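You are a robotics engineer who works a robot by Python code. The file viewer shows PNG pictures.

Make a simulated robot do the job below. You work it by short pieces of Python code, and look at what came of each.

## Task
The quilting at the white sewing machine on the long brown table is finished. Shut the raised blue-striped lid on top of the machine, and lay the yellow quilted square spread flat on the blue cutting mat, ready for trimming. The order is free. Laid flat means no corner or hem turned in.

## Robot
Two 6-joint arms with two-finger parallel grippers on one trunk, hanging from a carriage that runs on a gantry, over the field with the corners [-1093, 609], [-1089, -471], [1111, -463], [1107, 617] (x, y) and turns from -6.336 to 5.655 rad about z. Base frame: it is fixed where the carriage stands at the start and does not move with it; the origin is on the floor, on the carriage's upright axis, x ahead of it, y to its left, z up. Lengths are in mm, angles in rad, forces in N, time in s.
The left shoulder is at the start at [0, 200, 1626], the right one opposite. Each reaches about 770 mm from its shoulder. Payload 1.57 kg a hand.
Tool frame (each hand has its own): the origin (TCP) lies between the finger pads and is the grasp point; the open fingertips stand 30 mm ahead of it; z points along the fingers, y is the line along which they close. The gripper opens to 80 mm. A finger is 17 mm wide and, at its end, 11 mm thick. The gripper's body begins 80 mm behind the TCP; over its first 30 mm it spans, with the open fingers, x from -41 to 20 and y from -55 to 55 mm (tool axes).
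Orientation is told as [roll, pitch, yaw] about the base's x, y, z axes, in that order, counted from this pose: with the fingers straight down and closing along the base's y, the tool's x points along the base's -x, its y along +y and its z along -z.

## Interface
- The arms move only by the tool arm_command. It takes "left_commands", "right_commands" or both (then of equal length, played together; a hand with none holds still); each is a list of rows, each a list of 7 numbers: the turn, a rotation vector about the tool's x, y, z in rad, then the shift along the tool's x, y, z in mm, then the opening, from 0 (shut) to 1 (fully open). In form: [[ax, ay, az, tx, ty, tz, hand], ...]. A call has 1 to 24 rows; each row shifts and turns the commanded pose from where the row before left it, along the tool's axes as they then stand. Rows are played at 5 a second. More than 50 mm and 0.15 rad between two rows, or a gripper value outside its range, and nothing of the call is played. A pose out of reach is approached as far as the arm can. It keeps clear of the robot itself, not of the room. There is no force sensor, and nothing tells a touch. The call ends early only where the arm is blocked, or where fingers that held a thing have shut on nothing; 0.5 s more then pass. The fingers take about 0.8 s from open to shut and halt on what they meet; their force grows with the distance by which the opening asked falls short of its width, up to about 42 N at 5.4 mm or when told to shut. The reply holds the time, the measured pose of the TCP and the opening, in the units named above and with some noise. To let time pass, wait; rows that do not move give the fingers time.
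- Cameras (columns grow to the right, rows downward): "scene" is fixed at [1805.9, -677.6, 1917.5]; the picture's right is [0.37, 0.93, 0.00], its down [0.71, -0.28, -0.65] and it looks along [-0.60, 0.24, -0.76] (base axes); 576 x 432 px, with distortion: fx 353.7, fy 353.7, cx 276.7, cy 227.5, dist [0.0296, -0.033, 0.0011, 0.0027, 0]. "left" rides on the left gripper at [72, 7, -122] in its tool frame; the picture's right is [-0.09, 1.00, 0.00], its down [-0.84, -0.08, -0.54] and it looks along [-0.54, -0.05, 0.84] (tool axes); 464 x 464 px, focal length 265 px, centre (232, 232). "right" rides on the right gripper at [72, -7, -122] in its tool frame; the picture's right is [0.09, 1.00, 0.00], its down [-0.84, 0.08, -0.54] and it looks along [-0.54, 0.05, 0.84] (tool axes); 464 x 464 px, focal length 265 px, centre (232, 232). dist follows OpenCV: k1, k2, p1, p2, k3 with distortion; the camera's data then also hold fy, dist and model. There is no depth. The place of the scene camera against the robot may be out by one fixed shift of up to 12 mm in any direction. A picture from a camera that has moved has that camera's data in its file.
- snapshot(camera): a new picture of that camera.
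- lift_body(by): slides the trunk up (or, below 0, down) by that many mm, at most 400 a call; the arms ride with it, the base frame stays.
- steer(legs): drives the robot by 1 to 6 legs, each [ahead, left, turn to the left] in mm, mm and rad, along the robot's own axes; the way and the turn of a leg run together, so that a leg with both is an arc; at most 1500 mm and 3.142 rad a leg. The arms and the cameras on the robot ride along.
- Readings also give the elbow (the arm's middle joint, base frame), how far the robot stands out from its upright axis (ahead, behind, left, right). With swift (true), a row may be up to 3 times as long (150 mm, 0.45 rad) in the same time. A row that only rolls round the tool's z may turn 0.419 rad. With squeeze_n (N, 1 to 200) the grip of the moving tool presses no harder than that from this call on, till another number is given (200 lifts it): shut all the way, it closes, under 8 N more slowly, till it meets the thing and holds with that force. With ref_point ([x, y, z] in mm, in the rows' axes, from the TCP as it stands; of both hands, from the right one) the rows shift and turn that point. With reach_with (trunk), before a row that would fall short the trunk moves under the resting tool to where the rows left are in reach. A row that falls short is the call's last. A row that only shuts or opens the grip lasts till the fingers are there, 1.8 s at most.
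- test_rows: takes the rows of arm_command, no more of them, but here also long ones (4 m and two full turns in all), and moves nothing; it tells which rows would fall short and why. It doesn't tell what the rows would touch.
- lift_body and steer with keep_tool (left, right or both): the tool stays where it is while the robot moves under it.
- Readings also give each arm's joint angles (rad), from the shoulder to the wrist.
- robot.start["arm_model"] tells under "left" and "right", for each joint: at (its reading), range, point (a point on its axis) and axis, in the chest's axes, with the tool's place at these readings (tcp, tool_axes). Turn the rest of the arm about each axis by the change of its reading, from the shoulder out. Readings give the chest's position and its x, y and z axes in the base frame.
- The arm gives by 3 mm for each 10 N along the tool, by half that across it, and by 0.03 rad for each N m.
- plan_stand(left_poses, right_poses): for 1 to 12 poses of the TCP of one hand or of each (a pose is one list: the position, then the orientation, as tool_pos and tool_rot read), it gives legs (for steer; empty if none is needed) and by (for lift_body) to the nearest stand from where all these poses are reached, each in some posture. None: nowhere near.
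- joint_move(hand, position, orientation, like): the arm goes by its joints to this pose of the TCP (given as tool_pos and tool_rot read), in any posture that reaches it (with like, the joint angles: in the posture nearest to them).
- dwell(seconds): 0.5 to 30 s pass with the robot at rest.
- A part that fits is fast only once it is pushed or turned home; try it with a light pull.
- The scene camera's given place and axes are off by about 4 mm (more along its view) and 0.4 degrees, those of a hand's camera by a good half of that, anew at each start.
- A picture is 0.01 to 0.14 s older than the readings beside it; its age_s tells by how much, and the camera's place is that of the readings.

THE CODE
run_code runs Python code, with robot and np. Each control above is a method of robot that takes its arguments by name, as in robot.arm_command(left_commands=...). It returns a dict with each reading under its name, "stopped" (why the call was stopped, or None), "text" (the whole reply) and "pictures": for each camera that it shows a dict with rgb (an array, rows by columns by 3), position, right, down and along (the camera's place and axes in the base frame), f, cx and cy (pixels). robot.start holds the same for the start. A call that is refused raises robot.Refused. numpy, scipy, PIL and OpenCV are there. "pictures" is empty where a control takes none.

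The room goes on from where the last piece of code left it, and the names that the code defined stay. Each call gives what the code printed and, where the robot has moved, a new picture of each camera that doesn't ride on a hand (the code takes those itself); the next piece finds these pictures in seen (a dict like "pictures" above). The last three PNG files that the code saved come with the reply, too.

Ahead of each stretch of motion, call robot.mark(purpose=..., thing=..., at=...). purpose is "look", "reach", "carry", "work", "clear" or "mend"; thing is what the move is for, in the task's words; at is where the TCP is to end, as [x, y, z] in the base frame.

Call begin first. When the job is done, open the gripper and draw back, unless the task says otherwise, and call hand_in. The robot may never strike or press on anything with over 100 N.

Request:
begin()

```text
The code runs in /workdir/runs/start0.
t: 0.0
left_tool_pos: [229.7, 199.2, 998.6]
left_tool_rot: [0.0, -0.501, 0.001]
left_finger_gap: 80.1
left_joint angles: [0.0, -0.36, 0.0, 1.477, 0.0, -0.616, 0.0]
left_elbow: [-76.1, 200.4, 1329.9]
right_tool_pos: [360.8, -165.5, 999.6]
right_tool_rot: [-0.001, 0.001, -0.001]
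right_finger_gap: 80.3
right_joint angles: [-0.096, 0.562, 0.0, 0.398, 0.0, -0.96, 0.096]
right_elbow: [188.4, -184.9, 1388.7]
trunk travel left (down, up): [-625.0, 11.0]
robot x, y, heading: [1.2, 0.4, 0.0]
stands out: [403.0, 135.0, 263.0, 268.0]
chest position: [0.1, 1.2, 1626.5]
chest axes: [[1.0, 0.0, 0.0], [0.0, 1.0, 0.0], [0.0, 0.0, 1.0]]
at 0 s; pictures: scene
```

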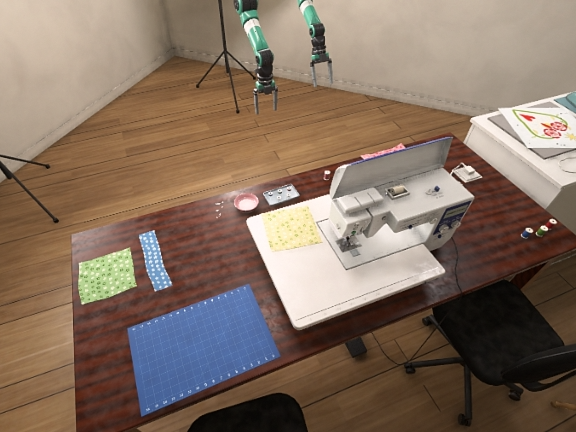

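```python
import cv2, json
from PIL import Image
print({k:(v if k!='pictures' else None) for k,v in robot.start.items()})
def snap(c,name=None,scale=2):
    r=robot.snapshot(camera=c)
    p=r['pictures'][c]
    if name:
        im=Image.fromarray(p['rgb'].astype(np.uint8))
        im.resize((im.width*scale,im.height*scale),Image.LANCZOS).save(name)
    return p
S0=snap('scene','s.png',3);L0=snap('left','l.png');R0=snap('right','r.png')
for p in (S0,L0,R0): print({k:v for k,v in p.items() if k!='rgb'})
```

```text
{'stopped': None, 'text': 't: 0.0\nleft_tool_pos: [229.7, 199.2, 998.6]\nleft_tool_rot: [0.0, -0.501, 0.001]\nleft_finger_gap: 80.1\nleft_joint angles: [0.0, -0.36, 0.0, 1.477, 0.0, -0.616, 0.0]\nleft_elbow: [-76.1, 200.4, 1329.9]\nright_tool_pos: [360.8, -165.5, 999.6]\nright_tool_rot: [-0.001, 0.001, -0.001]\nright_finger_gap: 80.3\nright_joint angles: [-0.096, 0.562, 0.0, 0.398, 0.0, -0.96, 0.096]\nright_elbow: [188.4, -184.9, 1388.7]\ntrunk travel left (down, up): [-625.0, 11.0]\nrobot x, y, heading: [1.2, 0.4, 0.0]\nstands out: [403.0, 135.0, 263.0, 268.0]\nchest position: [0.1, 1.2, 1626.5]\nchest axes: [[1.0, 0.0, 0.0], [0.0, 1.0, 0.0], [0.0, 0.0, 1.0]]', 't': 0.0, 'left_tool_pos': [229.7, 199.2, 998.6], 'left_tool_rot': [0.0, -0.501, 0.001], 'left_finger_gap': 80.1, 'left_joint angles': [0.0, -0.36, 0.0, 1.477, 0.0, -0.616, 0.0], 'left_elbow': [-76.1, 200.4, 1329.9], 'right_tool_pos': [360.8, -165.5, 999.6], 'right_tool_rot': [-0.001, 0.001, -0.001], 'right_finger_gap': 80.3, 'right_joint angles': [-0.096, 0.562, 0.0, 0.398, 0.0, -0.96, 0.096], 'right_elbow': [188.4, -184.9, 1388.7], 'trunk travel left (down, up)': [-625.0, 11.0], 'robot x, y, heading': [1.2, 0.4, 0.0], 'stands out': [403.0, 135.0, 263.0, 268.0], 'chest position': [0.1, 1.2, 1626.5], 'chest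 axes': [[1.0, 0.0, 0.0], [0.0, 1.0, 0.0], [0.0, 0.0, 1.0]], 'pictures': None, 'arm_model': {'left': {'at': [-0.00052, -0.35971, 0.0, 1.47655, 0.00052, -0.61645, 0.0], 'range': [[-1.8675, 1.8675], [-1.15192, 2.16421], [0.0, 0.0], [0.03491, 2.56563], [-2.86234, 2.86234], [-0.95993, 2.00713], [-3.00197, 3.00197]], 'point': [[0.0, 199.6, 95.2], [0.0, 199.6, 0.0], [-32.0, 199.6, -85.0], [-75.4, 199.6, -295.3], [-22.4, 199.6, -358.3], [121.3, 199.5, -428.4], [154.9, 199.5, -489.8]], 'axis': [[0.0, 0.0, 1.0], [-0.0006, -1.0, 0.0], [0.0, 0.0, 0.0], [-0.0006, -1.0, 0.0], [-0.8987, 0.0005, 0.4386], [-0.0004, -1.0, 0.0004], [-0.4797, 0.0005, 0.8774]], 'slides': [False, False, False, False, False, False, False], 'tcp': [229.2, 199.4, -625.8], 'tool_axes': [[-0.8774, 0.0002, -0.4797], [0.0005, 1.0, -0.0004], [0.4797, -0.0005, -0.8774]]}, 'right': {'at': [-0.09599, 0.56217, 0.0, 0.39794, 0.0, -0.95993, 0.09599], 'range': [[-1.8675, 1.8675], [-1.15192, 2.16421], [0.0, 0.0], [0.03491, 2.56563], [-2.86234, 2.86234], [-0.95993, 2.00713], [-3.00197, 3.00197]], 'point': [[0.0, -199.6, 95.2], [0.0, -199.6, 0.0], [48.2, -194.9, -76.9], [188.9, -181.4, -238.4], [231.1, -177.3, -309.0], [361.5, -164.8, -400.6], [361.5, -164.8, -470.6]], 'axis': [[0.0, 0.0, -1.0], [0.0959, -0.9954, 0.0], [0.0, 0.0, 0.0], [0.0959, -0.9954, 0.0], [0.8155, 0.0785, -0.5735], [0.0959, -0.9954, 0.0], [0.0001, 0.0, -1.0]], 'slides': [False, False, False, False, False, False, False], 'tcp': [361.5, -164.8, -625.6], 'tool_axes': [[-1.0, 0.0, -0.0001], [0.0, 1.0, 0.0], [0.0001, 0.0, -1.0]]}}}
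{'position': array([1805.9, -677.6, 1917.5]), 'right': array([0.3694, 0.9293, 0.    ]), 'down': array([ 0.7087, -0.2818, -0.6468]), 'along': array([-0.601 ,  0.2389, -0.7627]), 'f': 353.7, 'cx': 276.7, 'cy': 227.5, 'fy': 353.7, 'dist': array([ 0.0296, -0.033 ,  0.0011,  0.0027,  0.    ]), 'model': 'radial', 'age_s': 0.022}
{'position': array([ 108. ,  206.7, 1070.7]), 'right': array([0.0817, 0.9957, 0.0433]), 'down': array([ 0.4752, -0.0771,  0.8765]), 'along': array([ 0.8761, -0.051 , -0.4795]), 'f': 264.7, 'cx': 232.0, 'cy': 232.0, 'age_s': 0.031}
{'position': array([ 287.9, -170.8, 1120.8]), 'right': array([-0.0907,  0.9958, -0.0024]), 'down': array([0.8364, 0.0775, 0.5426]), 'along': array([ 0.5406,  0.0472, -0.84  ]), 'f': 264.7, 'cx': 232.0, 'cy': 232.0, 'age_s': 0.017}
at 0 s; pictures: s.png, l.png, r.png
```

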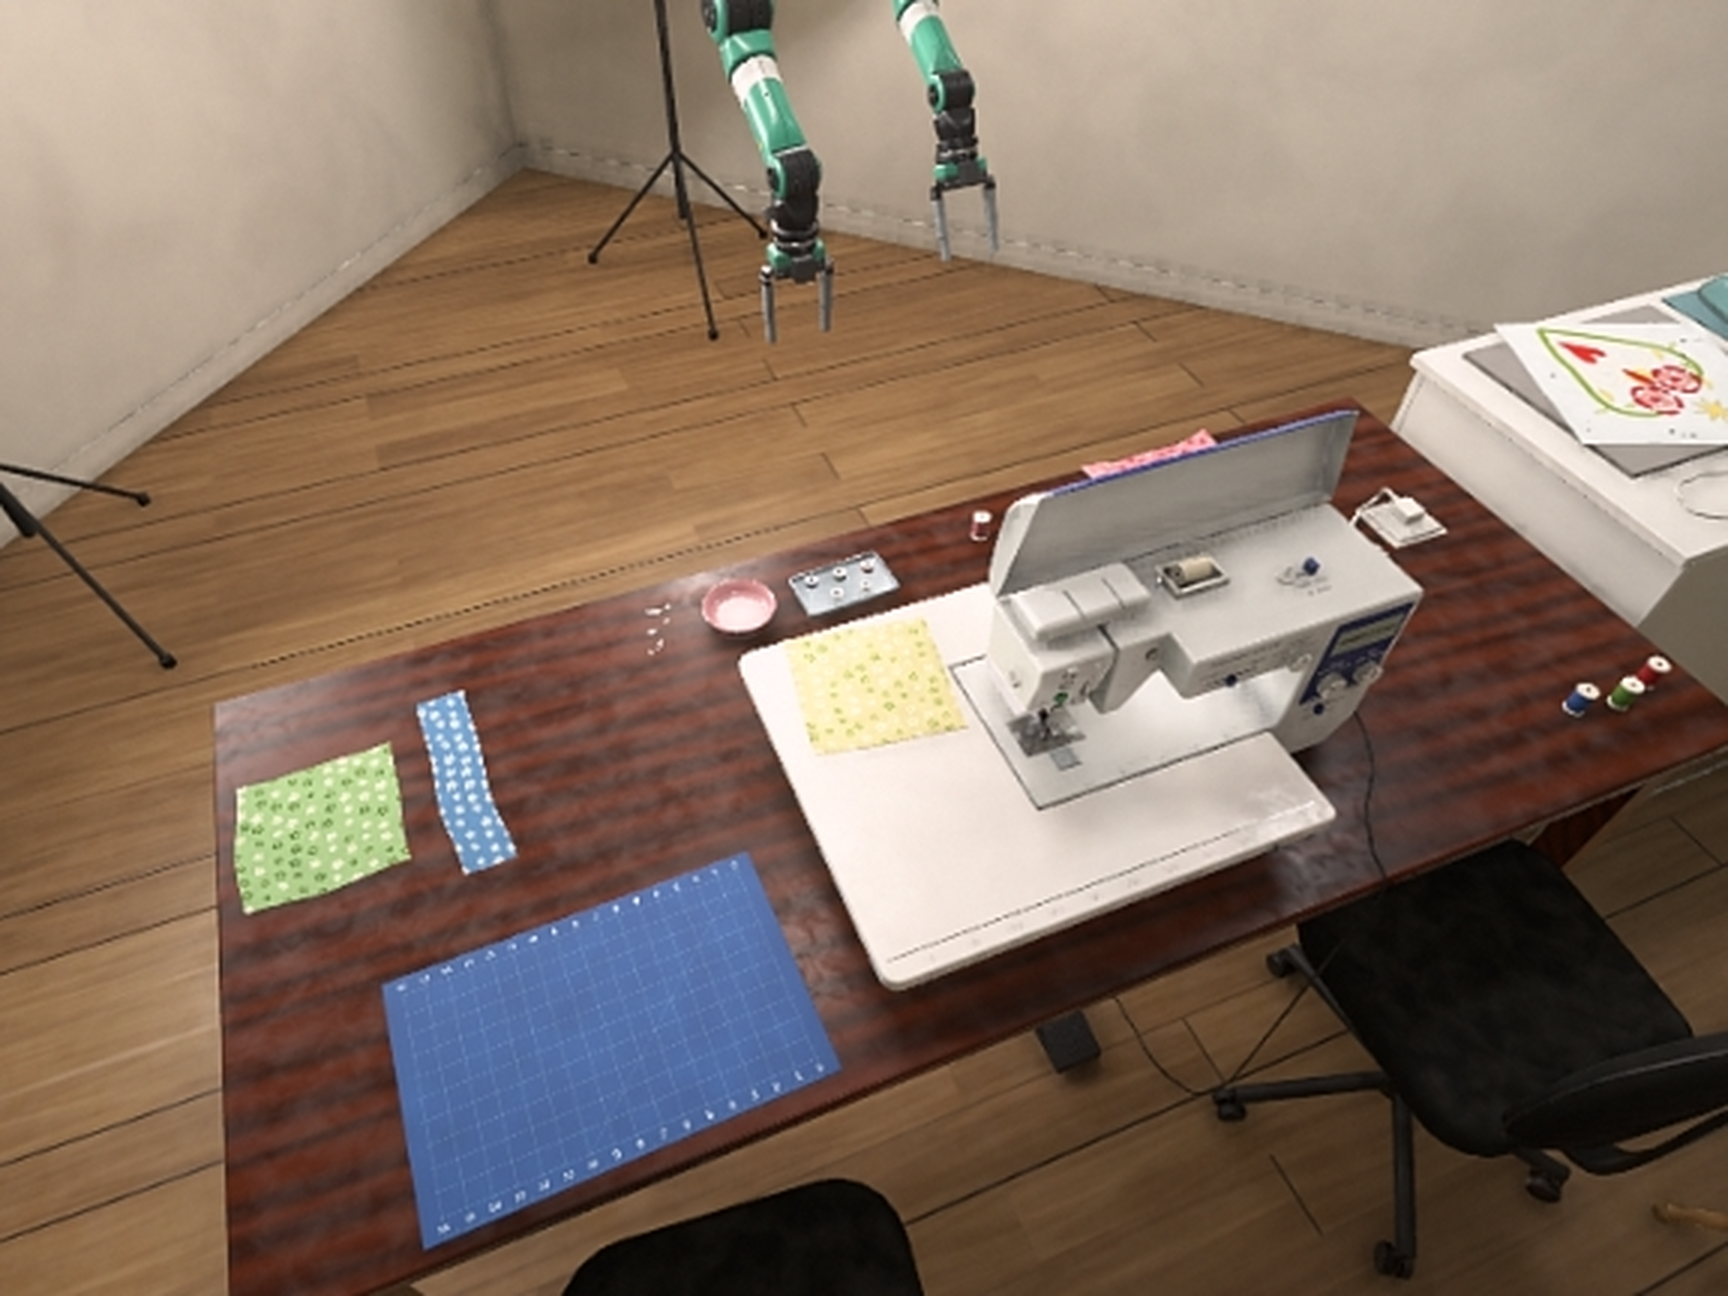

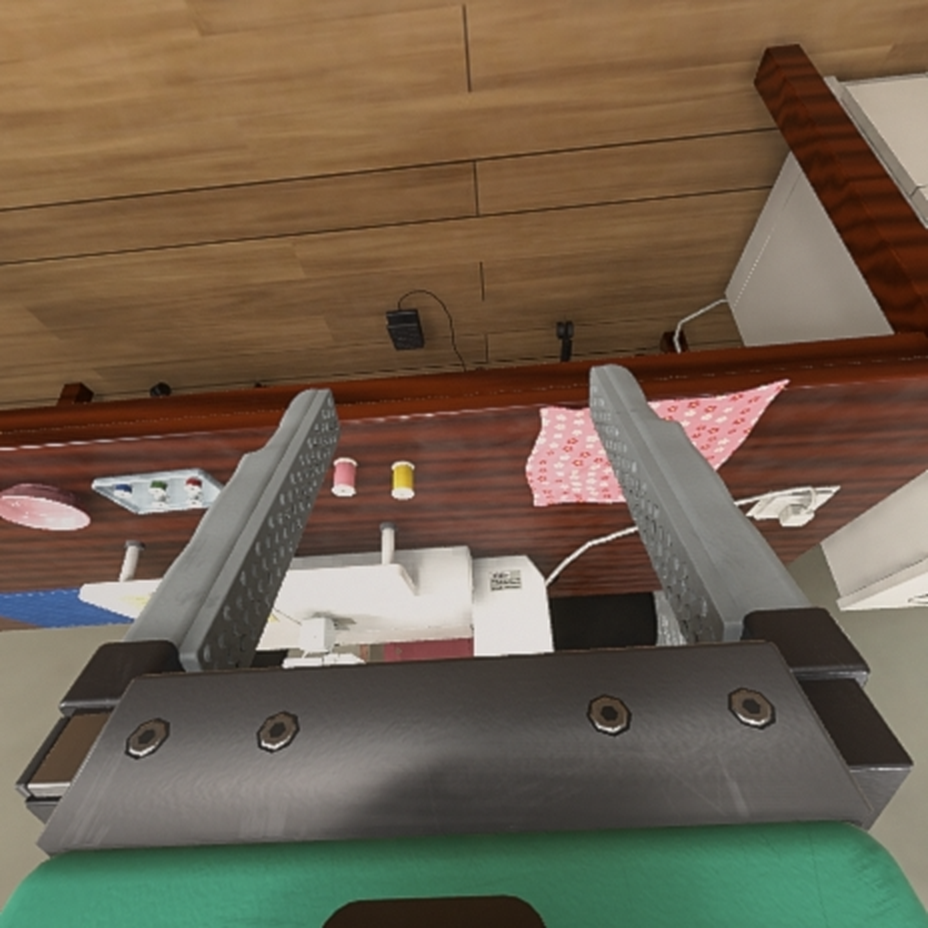

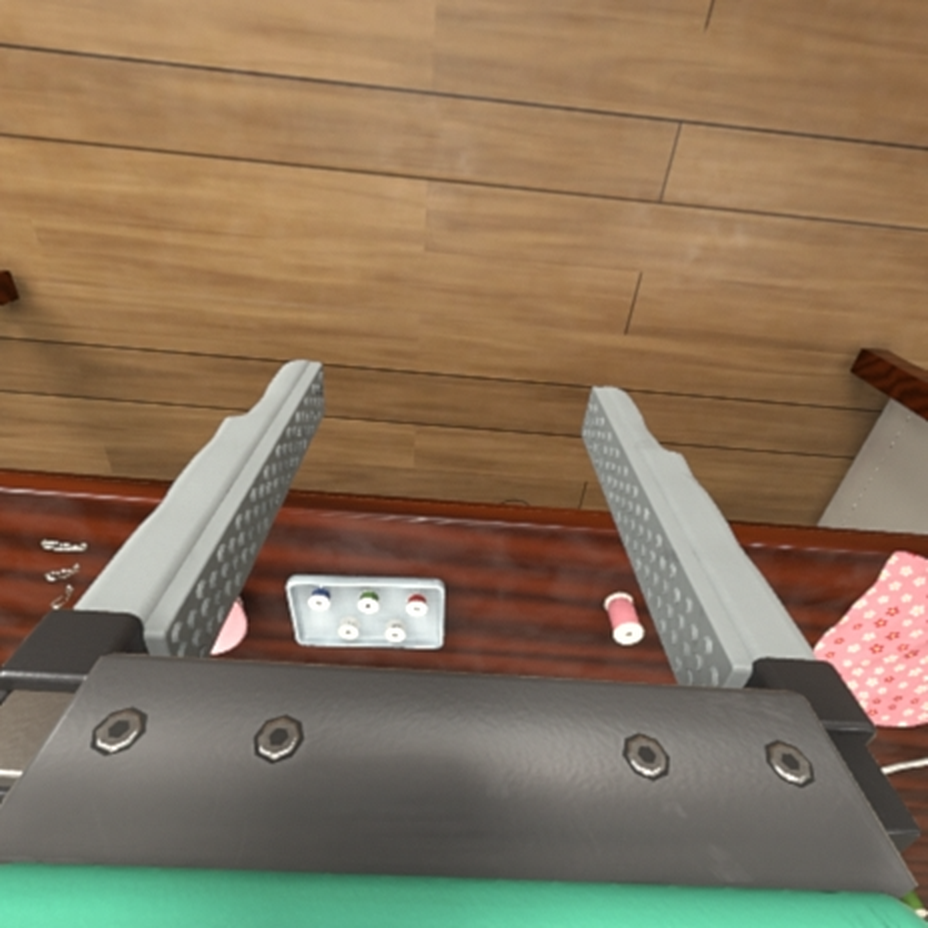

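```python
from scipy.spatial.transform import Rotation as Rot
def ray(p,u,v):
    if 'dist' in p and p['dist'] is not None:
        K=np.array([[p['f'],0,p['cx']],[0,p.get('fy',p['f']),p['cy']],[0,0,1]])
        x,y=cv2.undistortPoints(np.array([[[u,v]]],float),K,np.array(p['dist'],float))[0,0]
    else:
        x=(u-p['cx'])/p['f'];y=(v-p['cy'])/p['f']
    d=np.array(p['along'])+x*np.array(p['right'])+y*np.array(p['down'])
    return np.array(p['position'],float),d/np.linalg.norm(d)
def onz(p,u,v,z):
    o,d=ray(p,u,v);return o+d*(z-o[2])/d[2]
def proj(p,X):
    X=np.atleast_2d(np.array(X,float))-p['position']
    c=np.stack([X@p['right'],X@p['down'],X@p['along']],1)
    K=np.array([[p['f'],0,p['cx']],[0,p.get('fy',p['f']),p['cy']],[0,0,1]])
    d=np.array(p['dist'],float) if 'dist' in p else np.zeros(5)
    return cv2.projectPoints(c,np.zeros(3),np.zeros(3),K,d)[0][:,0]
def tri(*obs):
    A=np.zeros((3,3));b=np.zeros(3);rs=[]
    for p,u,v in obs:
        o,d=ray(p,u,v);M=np.eye(3)-np.outer(d,d);A+=M;b+=M@o;rs.append((o,M))
    X=np.linalg.solve(A,b)
    return X.round(1),[round(float(np.linalg.norm(M@(X-o))),1) for o,M in rs]
def crop(p,box,s,name,grid=10,pts=None):
    x0,y0,x1,y1=box
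    rgb=p['rgb'].astype(np.uint8)
    im=cv2.resize(rgb[y0:y1,x0:x1],None,fx=s,fy=s,interpolation=cv2.INTER_CUBIC).copy()
    if grid:
        for x in range((x0//grid+1)*grid,x1,grid):
            X=int((x-x0+.5)*s);cv2.line(im,(X,0),(X,8),(255,0,0),1);cv2.putText(im,str(x),(X-12,20),0,.38,(255,0,0),1)
        for y in range((y0//grid+1)*grid,y1,grid):
            Y=int((y-y0+.5)*s);cv2.line(im,(0,Y),(8,Y),(255,0,0),1);cv2.putText(im,str(y),(10,Y+4),0,.38,(255,0,0),1)
    if pts is not None:
        for u,v in pts: cv2.circle(im,(int((u-x0+.5)*s),int((v-y0+.5)*s)),3,(255,0,255),-1)
    Image.fromarray(im).save(name)
def avg(c,n=6):
    ps=[snap(c) for i in range(n)]
    p=dict(ps[-1]);p['rgb']=np.mean([q['rgb'].astype(float) for q in ps],0).round().astype(np.uint8)
    for k in('position','right','down','along'): p[k]=np.mean([q[k] for q in ps],0)
    return p
S0=avg('scene',10);L0=avg('left');R0=avg('right')
crop(S0,(230,160,360,280),9,'a.png')
crop(S0,(315,120,490,280),7,'b.png')
crop(L0,(0,200,300,350),5,'c.png')
f=lambda p,u,v,s:(p,(u+.5)/s-.5,(v+.5)/s-.5)
print('red bobbin',tri(f(S0,867,565,3),f(L0,194,493,2),f(R0,417,608,2)))
print('spool',tri(f(S0,981,515,3),f(L0,343,492,2),f(R0,628,633,2)))
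print('tray',tri(f(S0,790,578,3),f(L0,95,480,2),f(R0,289,579,2)))
```

```text
red bobbin (array([ 690.5, -177. ,  762.9]), [3.7, 1.5, 4.9])
spool (array([677.1,  24.5, 787.1]), [6.5, 2.6, 5.4])
tray (array([ 665.4, -297.3,  753.1]), [4.6, 7.1, 8.7])
at 0 s; pictures: a.png, b.png, c.png
```

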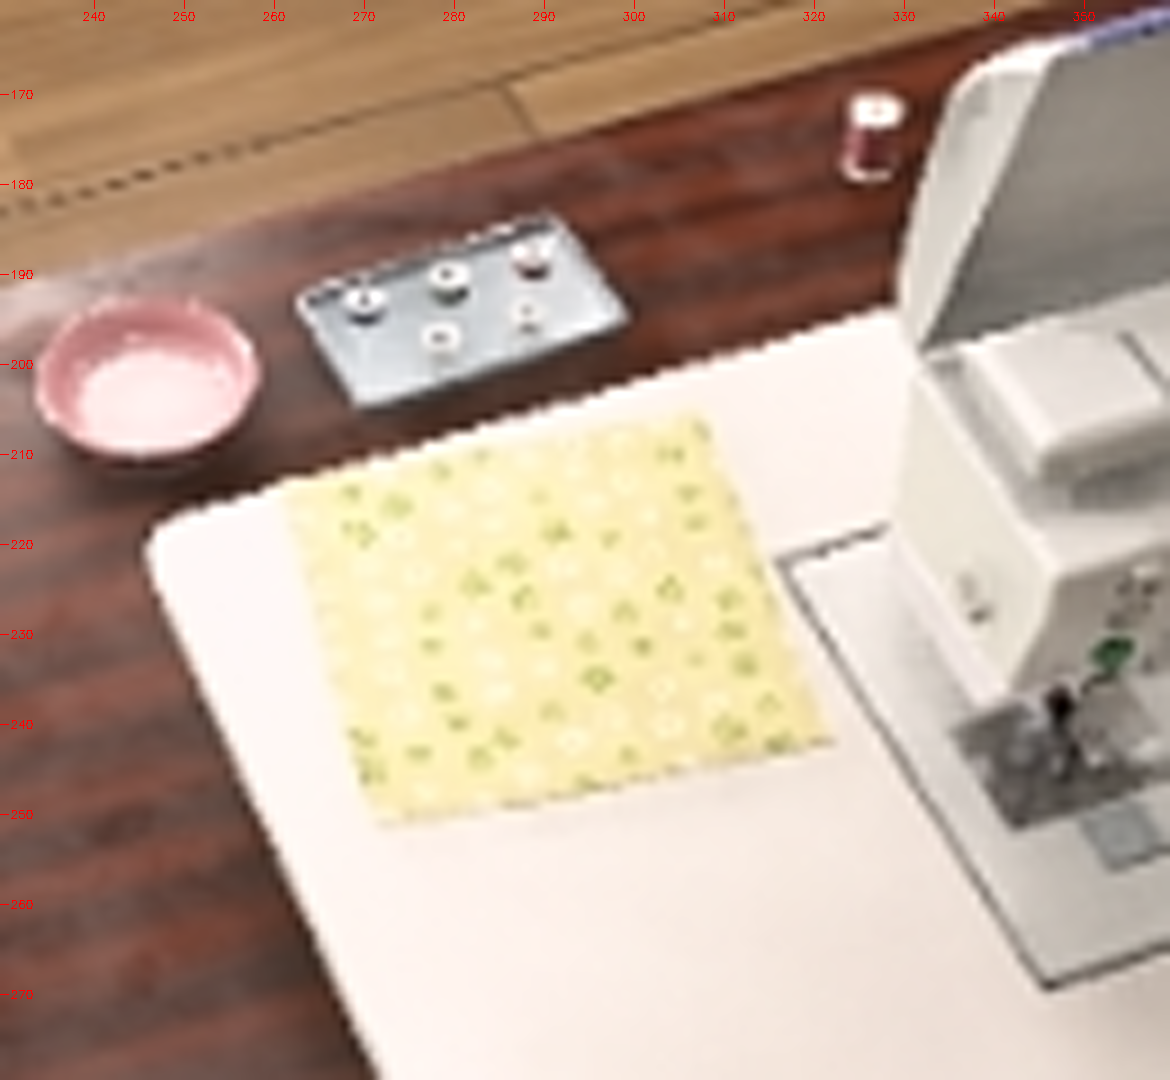

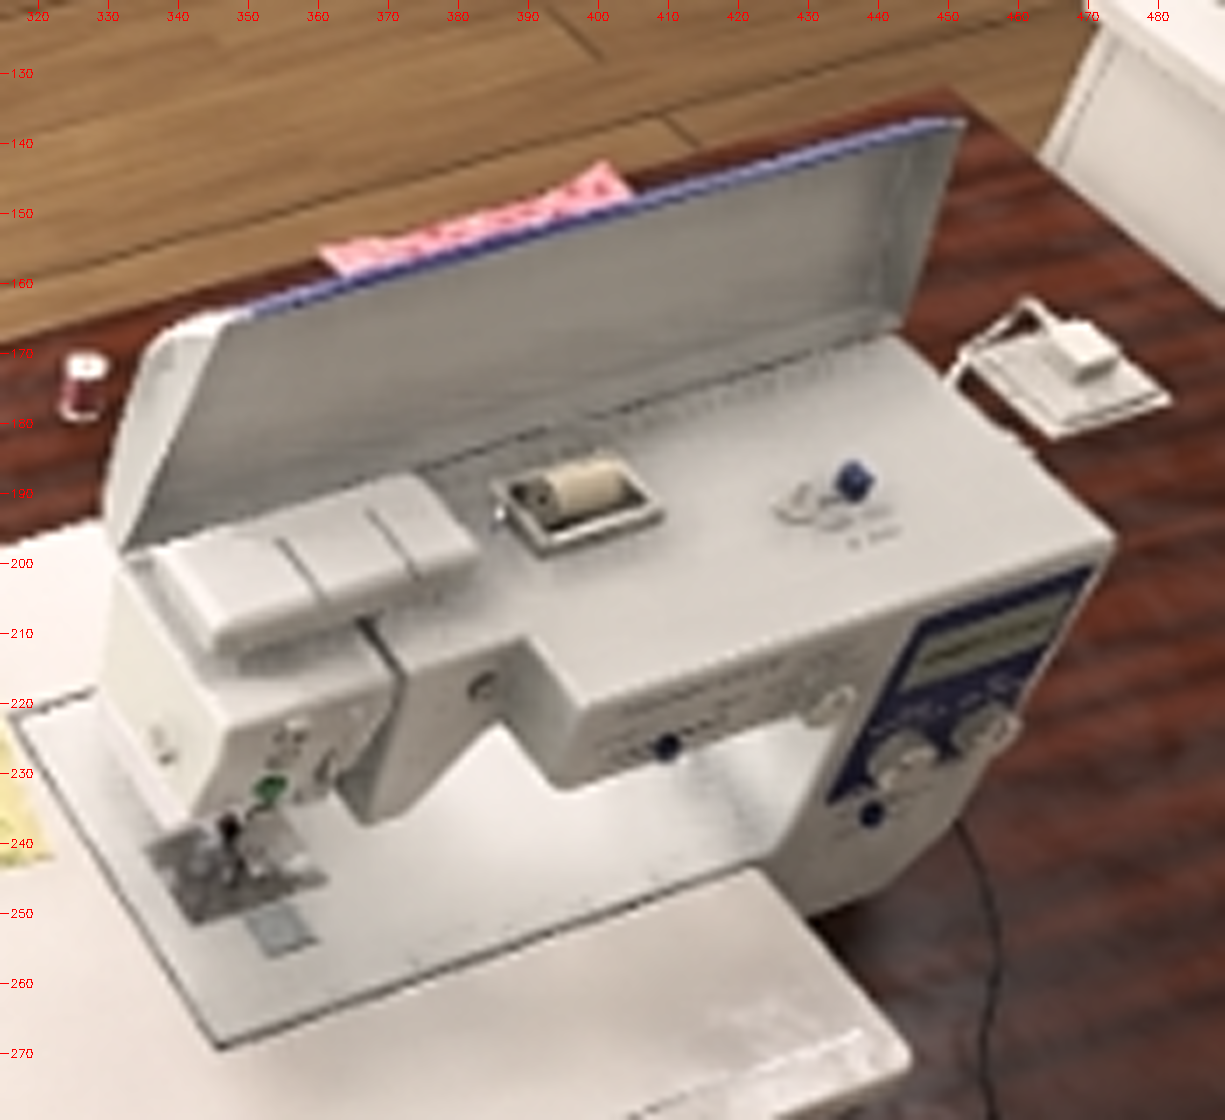

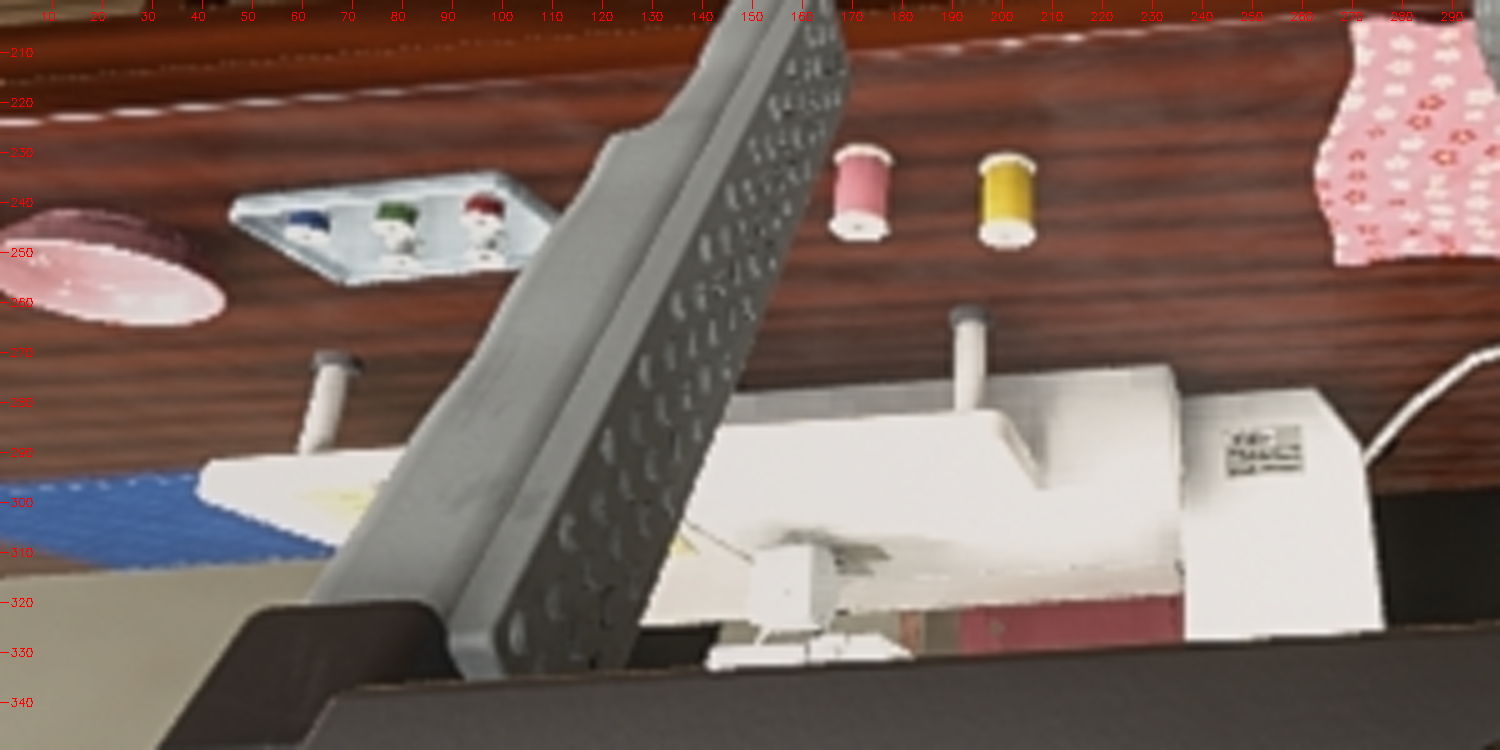

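```python
print('ext corner',tri((S0,246,219.5),(L0,39.5,297.5)))
print('cloth corner',tri((S0,260.5,214),(L0,58,297.5)))
print('cloth corner',tri((S0,322.5,242),(L0,139,309.5)))
print('spool top',tri((S0,327,171.7),(L0,171.5,245),(R0,313.7,316.2)))
print('spool top LR',tri((L0,171.5,245),(R0,313.7,316.2)))
for z in (820,830,840):
    print(z,[onz(S0,u,v,z).round() for u,v in [(260.5,214),(307.5,205),(322.5,242),(271.5,251.5)]])
z=828
print('ext',[onz(S0,u/3,v/3,z).round() for u,v in [(735,655),(985,585),(888,988),(1340,812),(1270,732),(1038,808),(948,665)]])
print('mat',[onz(S0,u/3,v/3,750).round() for u,v in [(382,986),(748,852),(841,1070),(424,1249)]])
print('table',[onz(S0,u/3,v/3,750).round() for u,v in [(215,705),(1350,398),(1300,918),(410,1283)]])
for z in (1000,1030,1050):
    print(z,[onz(S0,u,v,z).round() for u,v in [(332,199),(442.5,167),(473.5,197),(398,221),(346.5,223)]])
print('leg feet',onz(L0,66.5,272,750),onz(L0,193.5,263,750), onz(L0,233,273,750),onz(L0,263,277.5,750))
```

```text
ext corner (array([ 865.2, -438.2,  832.5]), [1.0, 1.0])
cloth corner (array([ 861.9, -374.5,  837.3]), [0.0, 0.0])
cloth corner (array([1085.6, -206.8,  836. ]), [5.6, 5.6])
spool top (array([678.4,  25.3, 785.3]), [7.1, 3.4, 5.5])
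spool top LR (array([684.6,  22.3, 779.4]), [0.8, 0.8])
820 [array([ 847., -370.,  820.]), array([ 872., -164.,  820.]), array([1077., -194.,  820.]), array([1046., -397.,  820.])]
830 [array([ 855., -372.,  830.]), array([ 881., -169.,  830.]), array([1083., -199.,  830.]), array([1053., -400.,  830.])]
840 [array([ 864., -375.,  840.]), array([ 889., -173.,  840.]), array([1090., -203.,  840.]), array([1060., -402.,  840.])]
ext [array([ 853., -440.,  828.]), array([858., -58., 828.]), array([1372., -438.,  828.]), array([1366.,  161.,  828.]), array([1234.,  159.,  828.]), array([1228., -175.,  828.]), array([ 978., -175.,  828.])]
mat [array([1122., -965.,  750.]), array([1110., -513.,  750.]), array([1408., -507.,  750.]), array([1419., -958.,  750.])]
table [array([  602., -1136.,   750.]), array([599., 835., 750.]), array([1441.,   77.,  750.]), array([1445., -975.,  750.])]
1000 [array([1031., -153., 1000.]), array([1033.,  333., 1000.]), array([1211.,  328., 1000.]), array([1209.,    8., 1000.]), array([1152., -160., 1000.])]
1030 [array([1056., -170., 1030.]), array([1058.,  300., 1030.]), array([1231.,  295., 1030.]), array([1229.,  -14., 1030.]), array([1174., -177., 1030.])]
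1050 [array([1073., -181., 1050.]), array([1075.,  278., 1050.]), array([1244.,  273., 1050.]), array([1242.,  -29., 1050.]), array([1188., -188., 1050.])]
leg feet [ 876.76935654 -380.65871864  750.        ] [877.94353134  35.23624388 750.        ] [994.76661917 151.45934799 750.        ] [1066.19388638  258.56154198  750.        ]
at 0 s; pictures: none, as the robot has not moved
```

```python
def onax(p,u,v,ax,val):
    o,d=ray(p,u,v);return o+d*(val-o[ax])/d[ax]
for x in (1030,1050,1070):
    print(x,onax(L0,276,325,0,x).round(),onax(L0,272.5,295,0,x).round(),onax(S0,442.5,167,0,x).round(), 'head', onax(L0,141,331,0,x).round(),onax(S0,329,219,0,x).round())
for z in (1020,1035):
    a=onz(S0,332,199,z);b=onz(S0,443,166.5,z)
    print(z,a.round(),b.round())
    print(' left',[onax(S0,u,v,1,a[1]).round() for u,v in [(347,165),(338,167),(334,172),(329.5,192)]])
    print(' right',[onax(S0,u,v,1,b[1]).round() for u,v in [(452.3,137),(444.5,140),(437,163)]])
AM=robot.start['arm_model']
def fk(h,q):
    m=AM[h];R=np.array(m['tool_axes']).T;p=np.array(m['tcp'],float)
    pts=[np.array(x,float) for x in m['point']]
    for i in range(6,-1,-1):
        a=np.array(m['axis'][i])
        if np.linalg.norm(a)<.5: continue
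        Q=Rot.from_rotvec(a/np.linalg.norm(a)*(q[i]-m['at'][i])).as_matrix();c=np.array(m['point'][i])
        p=Q@(p-c)+c;R=Q@R
        for j in range(i+1,7): pts[j]=Q@(pts[j]-c)+c
    return p,R,pts
R00=np.diag([-1.,1,-1])
def rpy2R(r): return Rot.from_euler('xyz',r).as_matrix()@R00
def R2rpy(R): return Rot.from_matrix(R@R00).as_euler('xyz')
print(rpy2R(robot.start['left_tool_rot']).round(3)); print(fk('left',AM['left']['at'])[1])
crop(L0,(120,250,320,350),7,'c.png')
```

```text
1030 [1030.  283.  927.] [1030.  283.  827.] [1030.  336.  997.] head [1030. -173.  921.] [1030. -150.  889.]
1050 [1050.  285.  924.] [1050.  285.  822.] [1050.  310. 1020.] head [1050. -181.  918.] [1050. -164.  915.]
1070 [1070.  286.  921.] [1070.  286.  817.] [1070.  284. 1044.] head [1070. -189.  914.] [1070. -178.  942.]
1020 [1048. -164. 1020.] [1048.  314. 1020.]
 left [array([1097., -164., 1213.]), array([1051., -164., 1169.]), array([1033., -164., 1134.]), array([1025., -164., 1034.])]
 right [array([1031.,  314., 1144.]), array([1005.,  314., 1114.]), array([1016.,  314., 1013.])]
1035 [1060. -173. 1035.] [1061.  298. 1035.]
 left [array([1109., -173., 1225.]), array([1063., -173., 1182.]), array([1046., -173., 1147.]), array([1038., -173., 1049.])]
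 right [array([1044.,  298., 1157.]), array([1018.,  298., 1127.]), array([1029.,  298., 1028.])]
[[-0.877 -0.001  0.48 ]
 [-0.001  1.     0.   ]
 [-0.48   0.    -0.877]]
[[-8.774e-01  5.000e-04  4.797e-01]
 [ 2.000e-04  1.000e+00 -5.000e-04]
 [-4.797e-01 -4.000e-04 -8.774e-01]]
at 0 s; pictures: c.png
```

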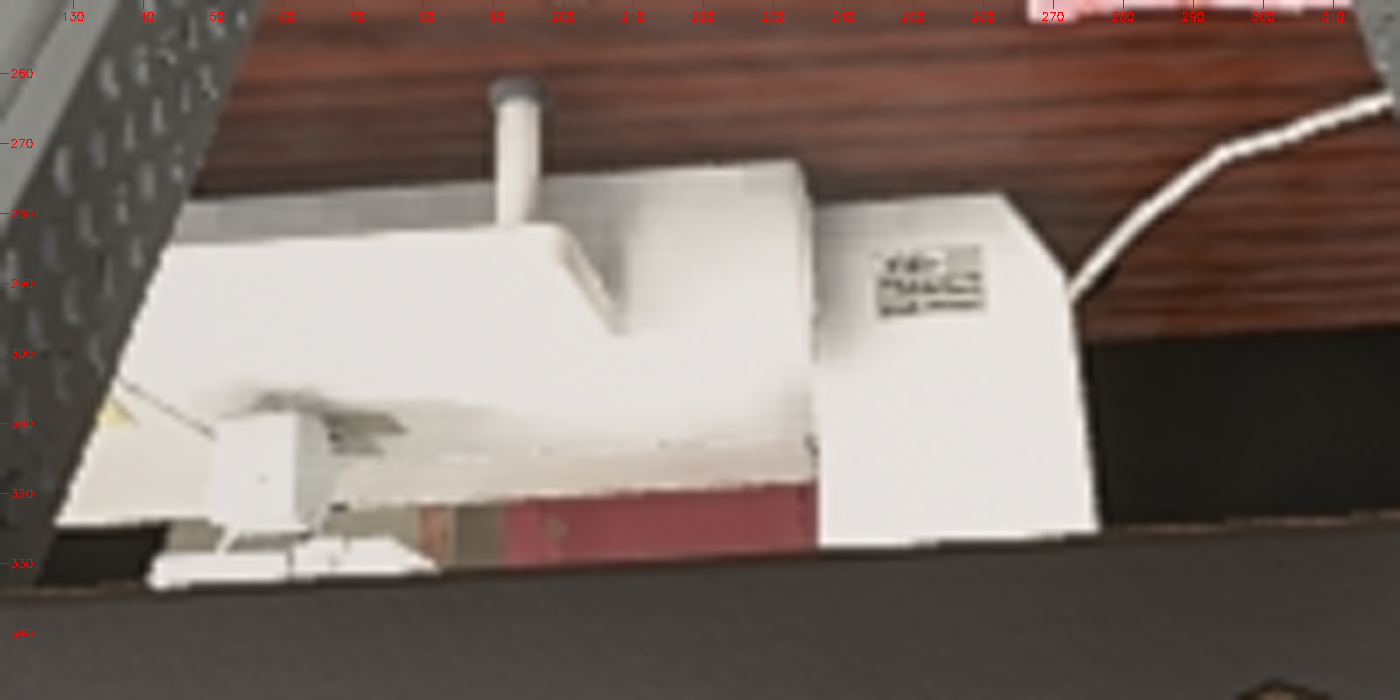

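```python
from scipy.optimize import least_squares
from scipy.spatial.transform import Slerp
IDX=[0,1,3,4,5,6]
def Rz(a): return Rot.from_euler('z',a).as_matrix()
def ori(h,tilt,yaw=0):
    t=np.radians(tilt);z=np.array([np.cos(t),0,-np.sin(t)]);x=np.array([0,1. if h=='left' else -1.,0])
    return Rz(np.radians(yaw))@np.stack([x,np.cross(z,x),z],1)
def ik(h,P,R,stand,q0):
    c=np.array(stand[:3],float);H=Rz(stand[3]);Pl=H.T@(np.array(P)-c);Rl=H.T@R
    rg=np.array(AM[h]['range'])[IDX]
    def full(x): q=np.zeros(7);q[IDX]=x;return q
    def res(x):
        p,r,_=fk(h,full(x));return np.r_[p-Pl,200*Rot.from_matrix(r@Rl.T).as_rotvec()]
    s=least_squares(res,np.clip(np.array(q0)[IDX],rg[:,0]+1e-4,rg[:,1]-1e-4),bounds=(rg[:,0],rg[:,1]),max_nfev=40)
    q=full(s.x);return q,np.linalg.norm(s.fun),H@fk(h,q)[2][3]+c
def chain(h,seq,q,n=4):
    prev=None
    for name,P,R,st in seq:
        P=np.array(P,float);st=np.array(st,float);me=0
        if prev is not None:
            sl=Slerp([0,1],Rot.from_matrix([prev[1],R]))
            for s in np.linspace(0,1,n+1)[1:-1]:
                q,e,el=ik(h,prev[0]+(P-prev[0])*s,sl(s).as_matrix(),prev[2]+(st-prev[2])*s,q);me=max(me,e)
        q,e,el=ik(h,P,R,st,q);print(h,name.ljust(8),q[IDX].round(2),'err',round(e,1),round(me,1),'elbow',el.round())
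        prev=(P,R,st)
A0=(0,0,1626,0);A1=(0,0,1330,0);A=(480,-280,1330,0);B=(850,-450,1270,-0.45)
import time;t=time.time()
chain('left',[('start',robot.start['left_tool_pos'],rpy2R(robot.start['left_tool_rot']),A0),
 ('ready',(400,230,1160),ori('left',35,-15),A0),('low',(400,230,1160),ori('left',35,-15),A1),
 ('drv',(880,-50,1160),ori('left',35,-15),A),('lid0',(1000,-50,1160),ori('left',35,-15),A),('lid1',(1135,-50,1095),ori('left',38,-15),A),
 ('back',(900,-150,1050),ori('left',35,-15),A),('touch',(880,-190,870),ori('left',35,-15),A),('grip',(825,-190,850),ori('left',35,-15),A),('lift',(950,-230,1070),ori('left',35,-15),A),
 ('lay0',(1350,-630,980),ori('left',35,-15),B),('lay1',(1160,-630,780),ori('left',35,-15),B)],AM['left']['at'])
chain('right',[('start',robot.start['right_tool_pos'],rpy2R(robot.start['right_tool_rot']),A0),
 ('ready',(330,-100,1010),ori('right',35,0),A0),('low',(330,-100,1010),ori('right',35,0),A1),
 ('drv',(810,-380,1010),ori('right',35,0),A),('touch',(860,-355,870),ori('right',35,0),A),('grip',(825,-355,850),ori('right',35,0),A),('lift',(950,-395,1070),ori('right',35,0),A),
 ('lay0',(1350,-795,980),ori('right',35,0),B),('lay1',(1160,-795,780),ori('right',35,0),B)],AM['right']['at'])
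print(time.time()-t)
```

```text
left start    [-0.   -0.36  1.47 -0.   -0.61  0.01] err 0.0 0 elbow [ -74.  200. 1330.]
left ready    [ 0.34 -0.11  1.69  0.68 -0.83 -2.44] err 0.0 0.0 elbow [  -0.  200. 1321.]
left low      [ 0.22 -0.15  2.45  0.39 -0.96 -1.92] err 101.0 71.0 elbow [ -11.  197. 1025.]
left drv      [ 0.22 -0.15  2.45  0.39 -0.96 -1.92] err 101.0 101.0 elbow [ 469.  -83. 1025.]
left lid0     [ 0.18  0.3   1.96  0.4  -0.96 -1.93] err 89.5 100.0 elbow [ 600.  -59. 1051.]
left lid1     [ 0.15  0.93  0.92  0.4  -0.96 -2.05] err 25.0 78.6 elbow [ 740.  -40. 1176.]
left back     [-0.11 -0.1   2.22  0.13 -0.96 -1.71] err 45.8 52.8 elbow [ 482.  -81. 1025.]
left touch    [-0.27 -0.13  1.73 -0.01 -0.64 -1.55] err 0.0 26.3 elbow [ 475.  -79. 1025.]
left grip     [-0.36 -0.29  1.78 -0.15 -0.54 -1.39] err 0.0 0.0 elbow [ 429.  -62. 1030.]
left lift     [-0.33  0.14  2.01 -0.06 -0.96 -1.51] err 49.9 29.1 elbow [ 551. -105. 1034.]
left lay0     [-0.44  0.37  1.58 -0.58 -0.96 -0.92] err 45.3 48.1 elbow [1026. -380. 1000.]
left lay1     [-0.91  0.12  1.25 -0.99 -0.96 -0.1 ] err 27.1 37.8 elbow [ 951. -338.  973.]
right start    [-0.09  0.57  0.38 -0.   -0.95  0.1 ] err 0.0 0 elbow [ 190. -182. 1388.]
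right ready    [-0.6  -0.03  0.86 -1.64 -0.48  0.45] err 0.0 5.8 elbow [  21. -185. 1322.]
right low      [-0.49 -0.38  2.36 -0.43 -0.96 -1.08] err 36.4 9.7 elbow [ -70. -237. 1036.]
right drv      [-0.49 -0.38  2.36 -0.43 -0.96 -1.08] err 36.4 36.4 elbow [ 410. -517. 1036.]
right touch    [-0.57 -0.12  1.72 -0.64 -0.83 -0.76] err 0.0 24.5 elbow [ 477. -482. 1025.]
right grip     [-0.66 -0.21  1.72 -0.76 -0.82 -0.58] err 0.0 0.0 elbow [ 457. -498. 1027.]
right lift     [-0.26  0.08  2.05 -0.23 -0.96 -1.33] err 54.0 34.3 elbow [ 537. -464. 1031.]
right lay0     [-0.07  0.61  1.31  0.38 -0.96 -2.  ] err 16.8 46.0 elbow [ 949. -705. 1040.]
right lay1     [ 0.21  0.02  1.44  0.79 -0.79 -2.61] err 0.0 10.7 elbow [ 794. -654.  968.]
0.9442505836486816
at 0 s; pictures: none, as the robot has not moved
```

```python
# fast wrist-centre model: returns shoulder yaw, elbow angle, wrist bend
_,_,pp=fk('left',np.zeros(7));print([x.round(1) for x in pp])
U=(pp[3]-pp[1])[[0,2]];F=(pp[5]-pp[3])[[0,2]]
def quick(h,P,R,st):
    H=Rz(st[3]);w=H.T@(np.array(P)-225*R[:,2]-np.array(st[:3]))-np.array([0,199.6 if h=='left' else -199.6,0]);z=H.T@R[:,2]
    yaw=np.arctan2(w[1],w[0]);r=np.hypot(w[0],w[1]);d=np.hypot(r,w[2]);a=np.linalg.norm(U);b=np.linalg.norm(F)
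    c=(d*d-a*a-b*b)/(2*a*b)
    if c>1: return yaw,0,9,d
    g=np.arccos(c);au=np.arctan2(U[0],-U[1]);af=np.arctan2(F[0],-F[1])
    q3=g+au-af;q1=np.arctan2(r,-w[2])-np.arctan2(b*np.sin(g),a+b*np.cos(g))-au
    fa=Rz(yaw)@np.array([np.sin(q1+q3),0,-np.cos(q1+q3)])
    return yaw,q3,np.arccos(fa@z),d
print(quick('left',robot.start['left_tool_pos'],rpy2R(robot.start['left_tool_rot']),A0))
def margin(poses,st):
    m=9
    for h,P,R in poses:
        y,e,w,d=quick(h,P,R,st);m=min(m,.96-w,(e-.25)*.5,w-.05,1.2-abs(y))
    return m
import itertools
for T in (30,35):
  lid=[('left',(990,-50,1160),ori('left',20,-10)),('left',(1135,-50,1095),ori('left',35,-10))]
  pick=[('left',(870,-190,860),ori('left',T,-10)),('left',(820,-190,850),ori('left',T,-10)),('right',(850,-355,860),ori('right',T,0)),('right',(820,-355,850),ori('right',T,0))]
  lay=[('left',(1350,-640,980),ori('left',T,-10)),('left',(1160,-640,780),ori('left',T,-10)),('right',(1350,-805,980),ori('right',T,0)),('right',(1160,-805,780),ori('right',T,0))]
  for nm,ps,xs,ys,hs in (('lid+pick',lid+pick,range(350,700,30),(-330,-280,-230),(-.2,0,.2)),('lay',lay,range(700,1050,30),(-450,-400),(0,-.2,-.4,-.6,-.8))):
    out=sorted([(round(margin(ps,st),2),st) for st in itertools.product(xs,ys,range(1240,1630,30),hs)],reverse=True)
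    print(T,nm,out[:5])
```

```text
[array([  0. , 199.6,  95.2]), array([  0. , 199.6,   0. ]), array([ -0. , 199.6, -90.8]), array([  33.4,  199.6, -302.9]), array([  -0. ,  199.6, -378.2]), array([   0. ,  199.6, -538.1]), array([   0. ,  199.6, -608.1])]
(np.float64(-0.00417707156914545), np.float64(1.4655259019833182), np.float64(0.6090373159635241), np.float64(446.9219275518122))
code6:10: RuntimeWarning: invalid value encountered in arccos
  g=np.arccos(c);au=np.arctan2(U[0],-U[1]);af=np.arctan2(F[0],-F[1])
30 lid+pick [(np.float64(0.13), (560, -230, 1480, 0)), (np.float64(0.1), (530, -230, 1480, -0.2)), (np.float64(0.1), (470, -230, 1450, 0)), (np.float64(0.08), (560, -280, 1480, 0)), (np.float64(0.08), (530, -230, 1450, 0.2))]
30 lay [(np.float64(0.02), (760, -450, 1240, -0.2)), (np.float64(0.01), (790, -450, 1270, -0.2)), (np.float64(-0.02), (790, -450, 1300, -0.4)), (np.float64(-0.02), (760, -450, 1270, -0.4)), (np.float64(-0.07), (820, -450, 1270, -0.2))]
35 lid+pick [(np.float64(0.17), (530, -230, 1480, 0)), (np.float64(0.16), (560, -230, 1480, 0)), (np.float64(0.14), (530, -230, 1480, -0.2)), (np.float64(0.14), (530, -280, 1480, 0.2)), (np.float64(0.14), (500, -230, 1480, -0.2))]
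35 lay [(np.float64(0.02), (760, -450, 1270, -0.2)), (np.float64(-0.08), (820, -450, 1300, -0.2)), (np.float64(-0.08), (760, -450, 1240, -0.2)), (np.float64(-0.09), (790, -450, 1270, -0.2)), (np.float64(-0.09), (760, -450, 1270, -0.4))]
at 0 s; pictures: none, as the robot has not moved
```

```python
import warnings;warnings.filterwarnings('ignore')
for yc in (-700,-720):
 for yl,yr in ((-15,0),(-25,0),(-25,-10),(-30,-15)):
  lay=[('left',(1340,yc+82,965),ori('left',20,yl)),('left',(1250,yc+82,850),ori('left',28,yl)),('left',(1150,yc+90,775),ori('left',33,yl)),('right',(1340,yc-82,965),ori('right',20,yr)),('right',(1250,yc-82,850),ori('right',28,yr)),('right',(1150,yc-82,775),ori('right',33,yr))]
  out=sorted([(round(float(margin(lay,st)),2),st) for st in itertools.product(range(700,1050,20),(-455,),range(1240,1500,20),(0,-.2,-.35,-.5,-.7))],reverse=True)
  print(yc,yl,yr,out[:3])
```

```text
-700 -15 0 [(0.24, (740, -455, 1280, -0.2)), (0.21, (780, -455, 1300, -0.2)), (0.21, (760, -455, 1300, -0.2))]
-700 -25 0 [(0.38, (760, -455, 1280, -0.2)), (0.35, (780, -455, 1300, -0.2)), (0.34, (740, -455, 1260, -0.2))]
-700 -25 -10 [(0.37, (760, -455, 1280, -0.2)), (0.37, (740, -455, 1260, -0.2)), (0.33, (780, -455, 1280, -0.2))]
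-700 -30 -15 [(0.38, (740, -455, 1260, -0.2)), (0.37, (760, -455, 1260, -0.2)), (0.35, (800, -455, 1280, -0.2))]
-720 -15 0 [(0.22, (760, -455, 1280, -0.2)), (0.21, (740, -455, 1260, -0.2)), (0.19, (760, -455, 1300, -0.35))]
-720 -25 0 [(0.32, (760, -455, 1280, -0.2)), (0.31, (780, -455, 1300, -0.35)), (0.31, (740, -455, 1260, -0.2))]
-720 -25 -10 [(0.33, (780, -455, 1280, -0.2)), (0.32, (760, -455, 1280, -0.2)), (0.31, (780, -455, 1300, -0.35))]
-720 -30 -15 [(0.38, (760, -455, 1260, -0.2)), (0.37, (740, -455, 1240, -0.2)), (0.36, (780, -455, 1280, -0.2))]
at 0 s; pictures: none, as the robot has not moved
```

```python
from scipy.interpolate import PchipInterpolator
last=robot.start
def pose(h,r=None):
    r=r or last;return np.array(r[h+'_tool_pos'],float),rpy2R(r[h+'_tool_rot'])
def read(n=5):
    rs=[robot.snapshot(camera='scene') for i in range(n)]
    return rs
r=robot.snapshot(camera='scene');print(r.keys())
CMD={h:[*pose(h),1.0] for h in('left','right')}
def path(h,wps,n,ease=True,ts=None):
    P0,R0_,g0=CMD[h]
    Ps=np.array([P0]+[w[0] for w in wps],float);Rs=[R0_]+[w[1] for w in wps];gs=[g0]+[w[2] for w in wps]
    if ts is None:
        d=[max(np.linalg.norm(Ps[i+1]-Ps[i]),330*Rot.from_matrix(Rs[i].T@Rs[i+1]).magnitude(),1e-3) for i in range(len(wps))]
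        ts=np.r_[0,np.cumsum(d)]/sum(d)
    ts=np.array(ts,float);ts[-1]=1
    w=np.ones(n)
    if ease and n>=5: w[0]=w[-1]=.45;w[1]=w[-2]=.85
    s=np.clip(np.cumsum(w)/w.sum(),0,1)
    P=PchipInterpolator(ts,Ps)(s);R=Slerp(ts,Rot.from_matrix(Rs))(s).as_matrix();g=np.interp(s,ts,gs)
    return [(P[i],R[i],float(g[i])) for i in range(n)]
def rows(h,seq):
    P,R,_=CMD[h];out=[]
    for p,r,g in seq:
        out.append([*map(float,Rot.from_matrix(R.T@r).as_rotvec()),*map(float,R.T@(np.array(p)-P)),float(np.clip(g,0,1))]);P,R=np.array(p,float),r
    return out
def test(**seqs):
    kw={h+'_commands':rows(h,s) for h,s in seqs.items()}
    for k,v in kw.items(): v=np.array(v);print(k,len(v),'max',np.linalg.norm(v[:,:3],axis=1).max().round(3),np.linalg.norm(v[:,3:6],axis=1).max().round(1))
    print(robot.test_rows(**kw)['text'])
def go(opts={},**seqs):
    global last
    last=robot.arm_command(**{h+'_commands':rows(h,s) for h,s in seqs.items()},**opts)
    print(last['text'])
    for h,s in seqs.items():
        CMD[h]=[np.array(s[-1][0],float),s[-1][1],s[-1][2]];P,R=pose(h)
        print(h,'dev',(P-CMD[h][0]).round(1),Rot.from_matrix(R@CMD[h][1].T).as_rotvec().round(3))
    return last
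def stand():
    return (*last['chest position'],last['robot x, y, heading'][2])
def sim(h,seq,st=None,q=None,every=1):
    st=st or stand();q=np.array(last[h+'_joint angles']) if q is None else q
    for i,(p,r,g) in enumerate(seq):
        q,e,el=ik(h,p,r,st,q)
        if i%every==0 or i==len(seq)-1: print(h,i,np.round(p),q[IDX].round(2),round(e,1))
    return q
sl=path('left',[((380,200,1150),ori('left',20,-10),0.)],14)
sr=path('right',[((280,-115,1000),ori('right',35,0),.6)],14)
ql=sim('left',sl);qr=sim('right',sr)
for z in (1590,1550,1510,1470):
    ql=sim('left',sl[-1:],(0,0,z,0),ql);qr=sim('right',sr[-1:],(0,0,z,0),qr)
test(left=sl,right=sr)
```

```text
dict_keys(['stopped', 'text', 'taken', 'pictures'])
left 0 [ 235.  199. 1004.] [-0.04 -0.36  1.48 -0.07 -0.6   0.04] 0.0
left 1 [ 245.  199. 1014.] [-0.09 -0.36  1.5  -0.17 -0.58  0.05] 0.0
left 2 [ 257.  199. 1026.] [-0.13 -0.37  1.52 -0.27 -0.55  0.04] 0.0
left 3 [ 269.  199. 1038.] [-0.16 -0.37  1.54 -0.37 -0.52  0.02] 0.0
left 4 [ 281.  199. 1050.] [-0.16 -0.37  1.55 -0.45 -0.48 -0.04] 0.0
left 5 [ 293.  200. 1062.] [-0.16 -0.37  1.56 -0.51 -0.43 -0.12] 0.0
left 6 [ 305.  200. 1074.] [-0.14 -0.36  1.56 -0.53 -0.36 -0.24] 0.0
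left 7 [ 317.  200. 1086.] [-0.1  -0.35  1.56 -0.51 -0.29 -0.41] 0.0
left 8 [ 329.  200. 1098.] [-0.05 -0.35  1.56 -0.36 -0.21 -0.71] 0.0
left 9 [ 341.  200. 1110.] [ 0.   -0.33  1.56  0.05 -0.15 -1.28] 0.0
left 10 [ 353.  200. 1122.] [ 0.06 -0.31  1.55  0.73 -0.16 -2.1 ] 0.0
left 11 [ 364.  200. 1134.] [ 0.13 -0.29  1.54  1.14 -0.23 -2.66] 0.0
left 12 [ 375.  200. 1145.] [ 0.18 -0.26  1.54  1.29 -0.32 -2.92] 0.0
left 13 [ 380.  200. 1150.] [ 0.2  -0.25  1.54  1.31 -0.37 -3.  ] 0.6
right 0 [ 358. -164. 1000.] [-0.12  0.53  0.45 -0.04 -0.96  0.09] 3.0
right 1 [ 352. -160. 1000.] [-0.16  0.45  0.57 -0.11 -0.96  0.07] 8.2
right 2 [ 346. -156. 1000.] [-0.22  0.32  0.77 -0.18 -0.96  0.05] 10.0
right 3 [ 340. -152. 1000.] [-0.27  0.22  0.93 -0.26 -0.96  0.02] 6.8
right 4 [ 333. -148. 1000.] [-0.33  0.14  1.03 -0.33 -0.96 -0.01] 0.9
right 5 [ 327. -144. 1000.] [-0.39  0.08  1.08 -0.42 -0.91 -0.01] 0.0
right 6 [ 320. -140. 1000.] [-0.44  0.03  1.1  -0.52 -0.85 -0.  ] 0.0
right 7 [ 314. -136. 1000.] [-0.5  -0.02  1.11 -0.64 -0.79  0.03] 0.0
right 8 [ 308. -132. 1000.] [-0.55 -0.06  1.11 -0.78 -0.73  0.08] 0.0
right 9 [ 301. -128. 1000.] [-0.6  -0.09  1.08 -0.94 -0.67  0.15] 0.0
right 10 [ 295. -124. 1000.] [-0.65 -0.12  1.05 -1.12 -0.62  0.25] 0.0
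right 11 [ 288. -120. 1000.] [-0.68 -0.13  1.   -1.34 -0.59  0.38] 0.0
right 12 [ 283. -117. 1000.] [-0.71 -0.14  0.94 -1.55 -0.57  0.5 ] 0.0
right 13 [ 280. -115. 1000.] [-0.72 -0.15  0.91 -1.66 -0.57  0.57] 0.0
left 0 [ 380.  200. 1150.] [ 0.21 -0.29  1.73  1.   -0.44 -2.66] 0.0
right 0 [ 280. -115. 1000.] [-0.72 -0.27  1.24 -1.34 -0.59  0.19] 0.0
left 0 [ 380.  200. 1150.] [ 0.21 -0.31  1.92  0.76 -0.54 -2.39] 0.0
right 0 [ 280. -115. 1000.] [-0.72 -0.36  1.51 -1.1  -0.65 -0.1 ] 0.0
left 0 [ 380.  200. 1150.] [ 0.21 -0.31  2.09  0.6  -0.67 -2.2 ] 0.0
right 0 [ 280. -115. 1000.] [-0.72 -0.42  1.74 -0.93 -0.74 -0.32] 0.0
left 0 [ 380.  200. 1150.] [ 0.21 -0.29  2.24  0.5  -0.82 -2.07] 0.0
right 0 [ 280. -115. 1000.] [-0.72 -0.46  1.94 -0.81 -0.85 -0.49] 0.0
left_commands 14 max 0.143 16.9
right_commands 14 max 0.142 7.6
right hand would fall short: row 1, 2, 3, 4, 5, 6 (row 1: joint 5 at its end (1 is at the shoulder); short by 3.0 mm and 0.035 rad; another posture of the arm reaches the last pose; with reach_with the robot looks for a place from which the rows are in reach)
at 0 s; pictures: scene
```

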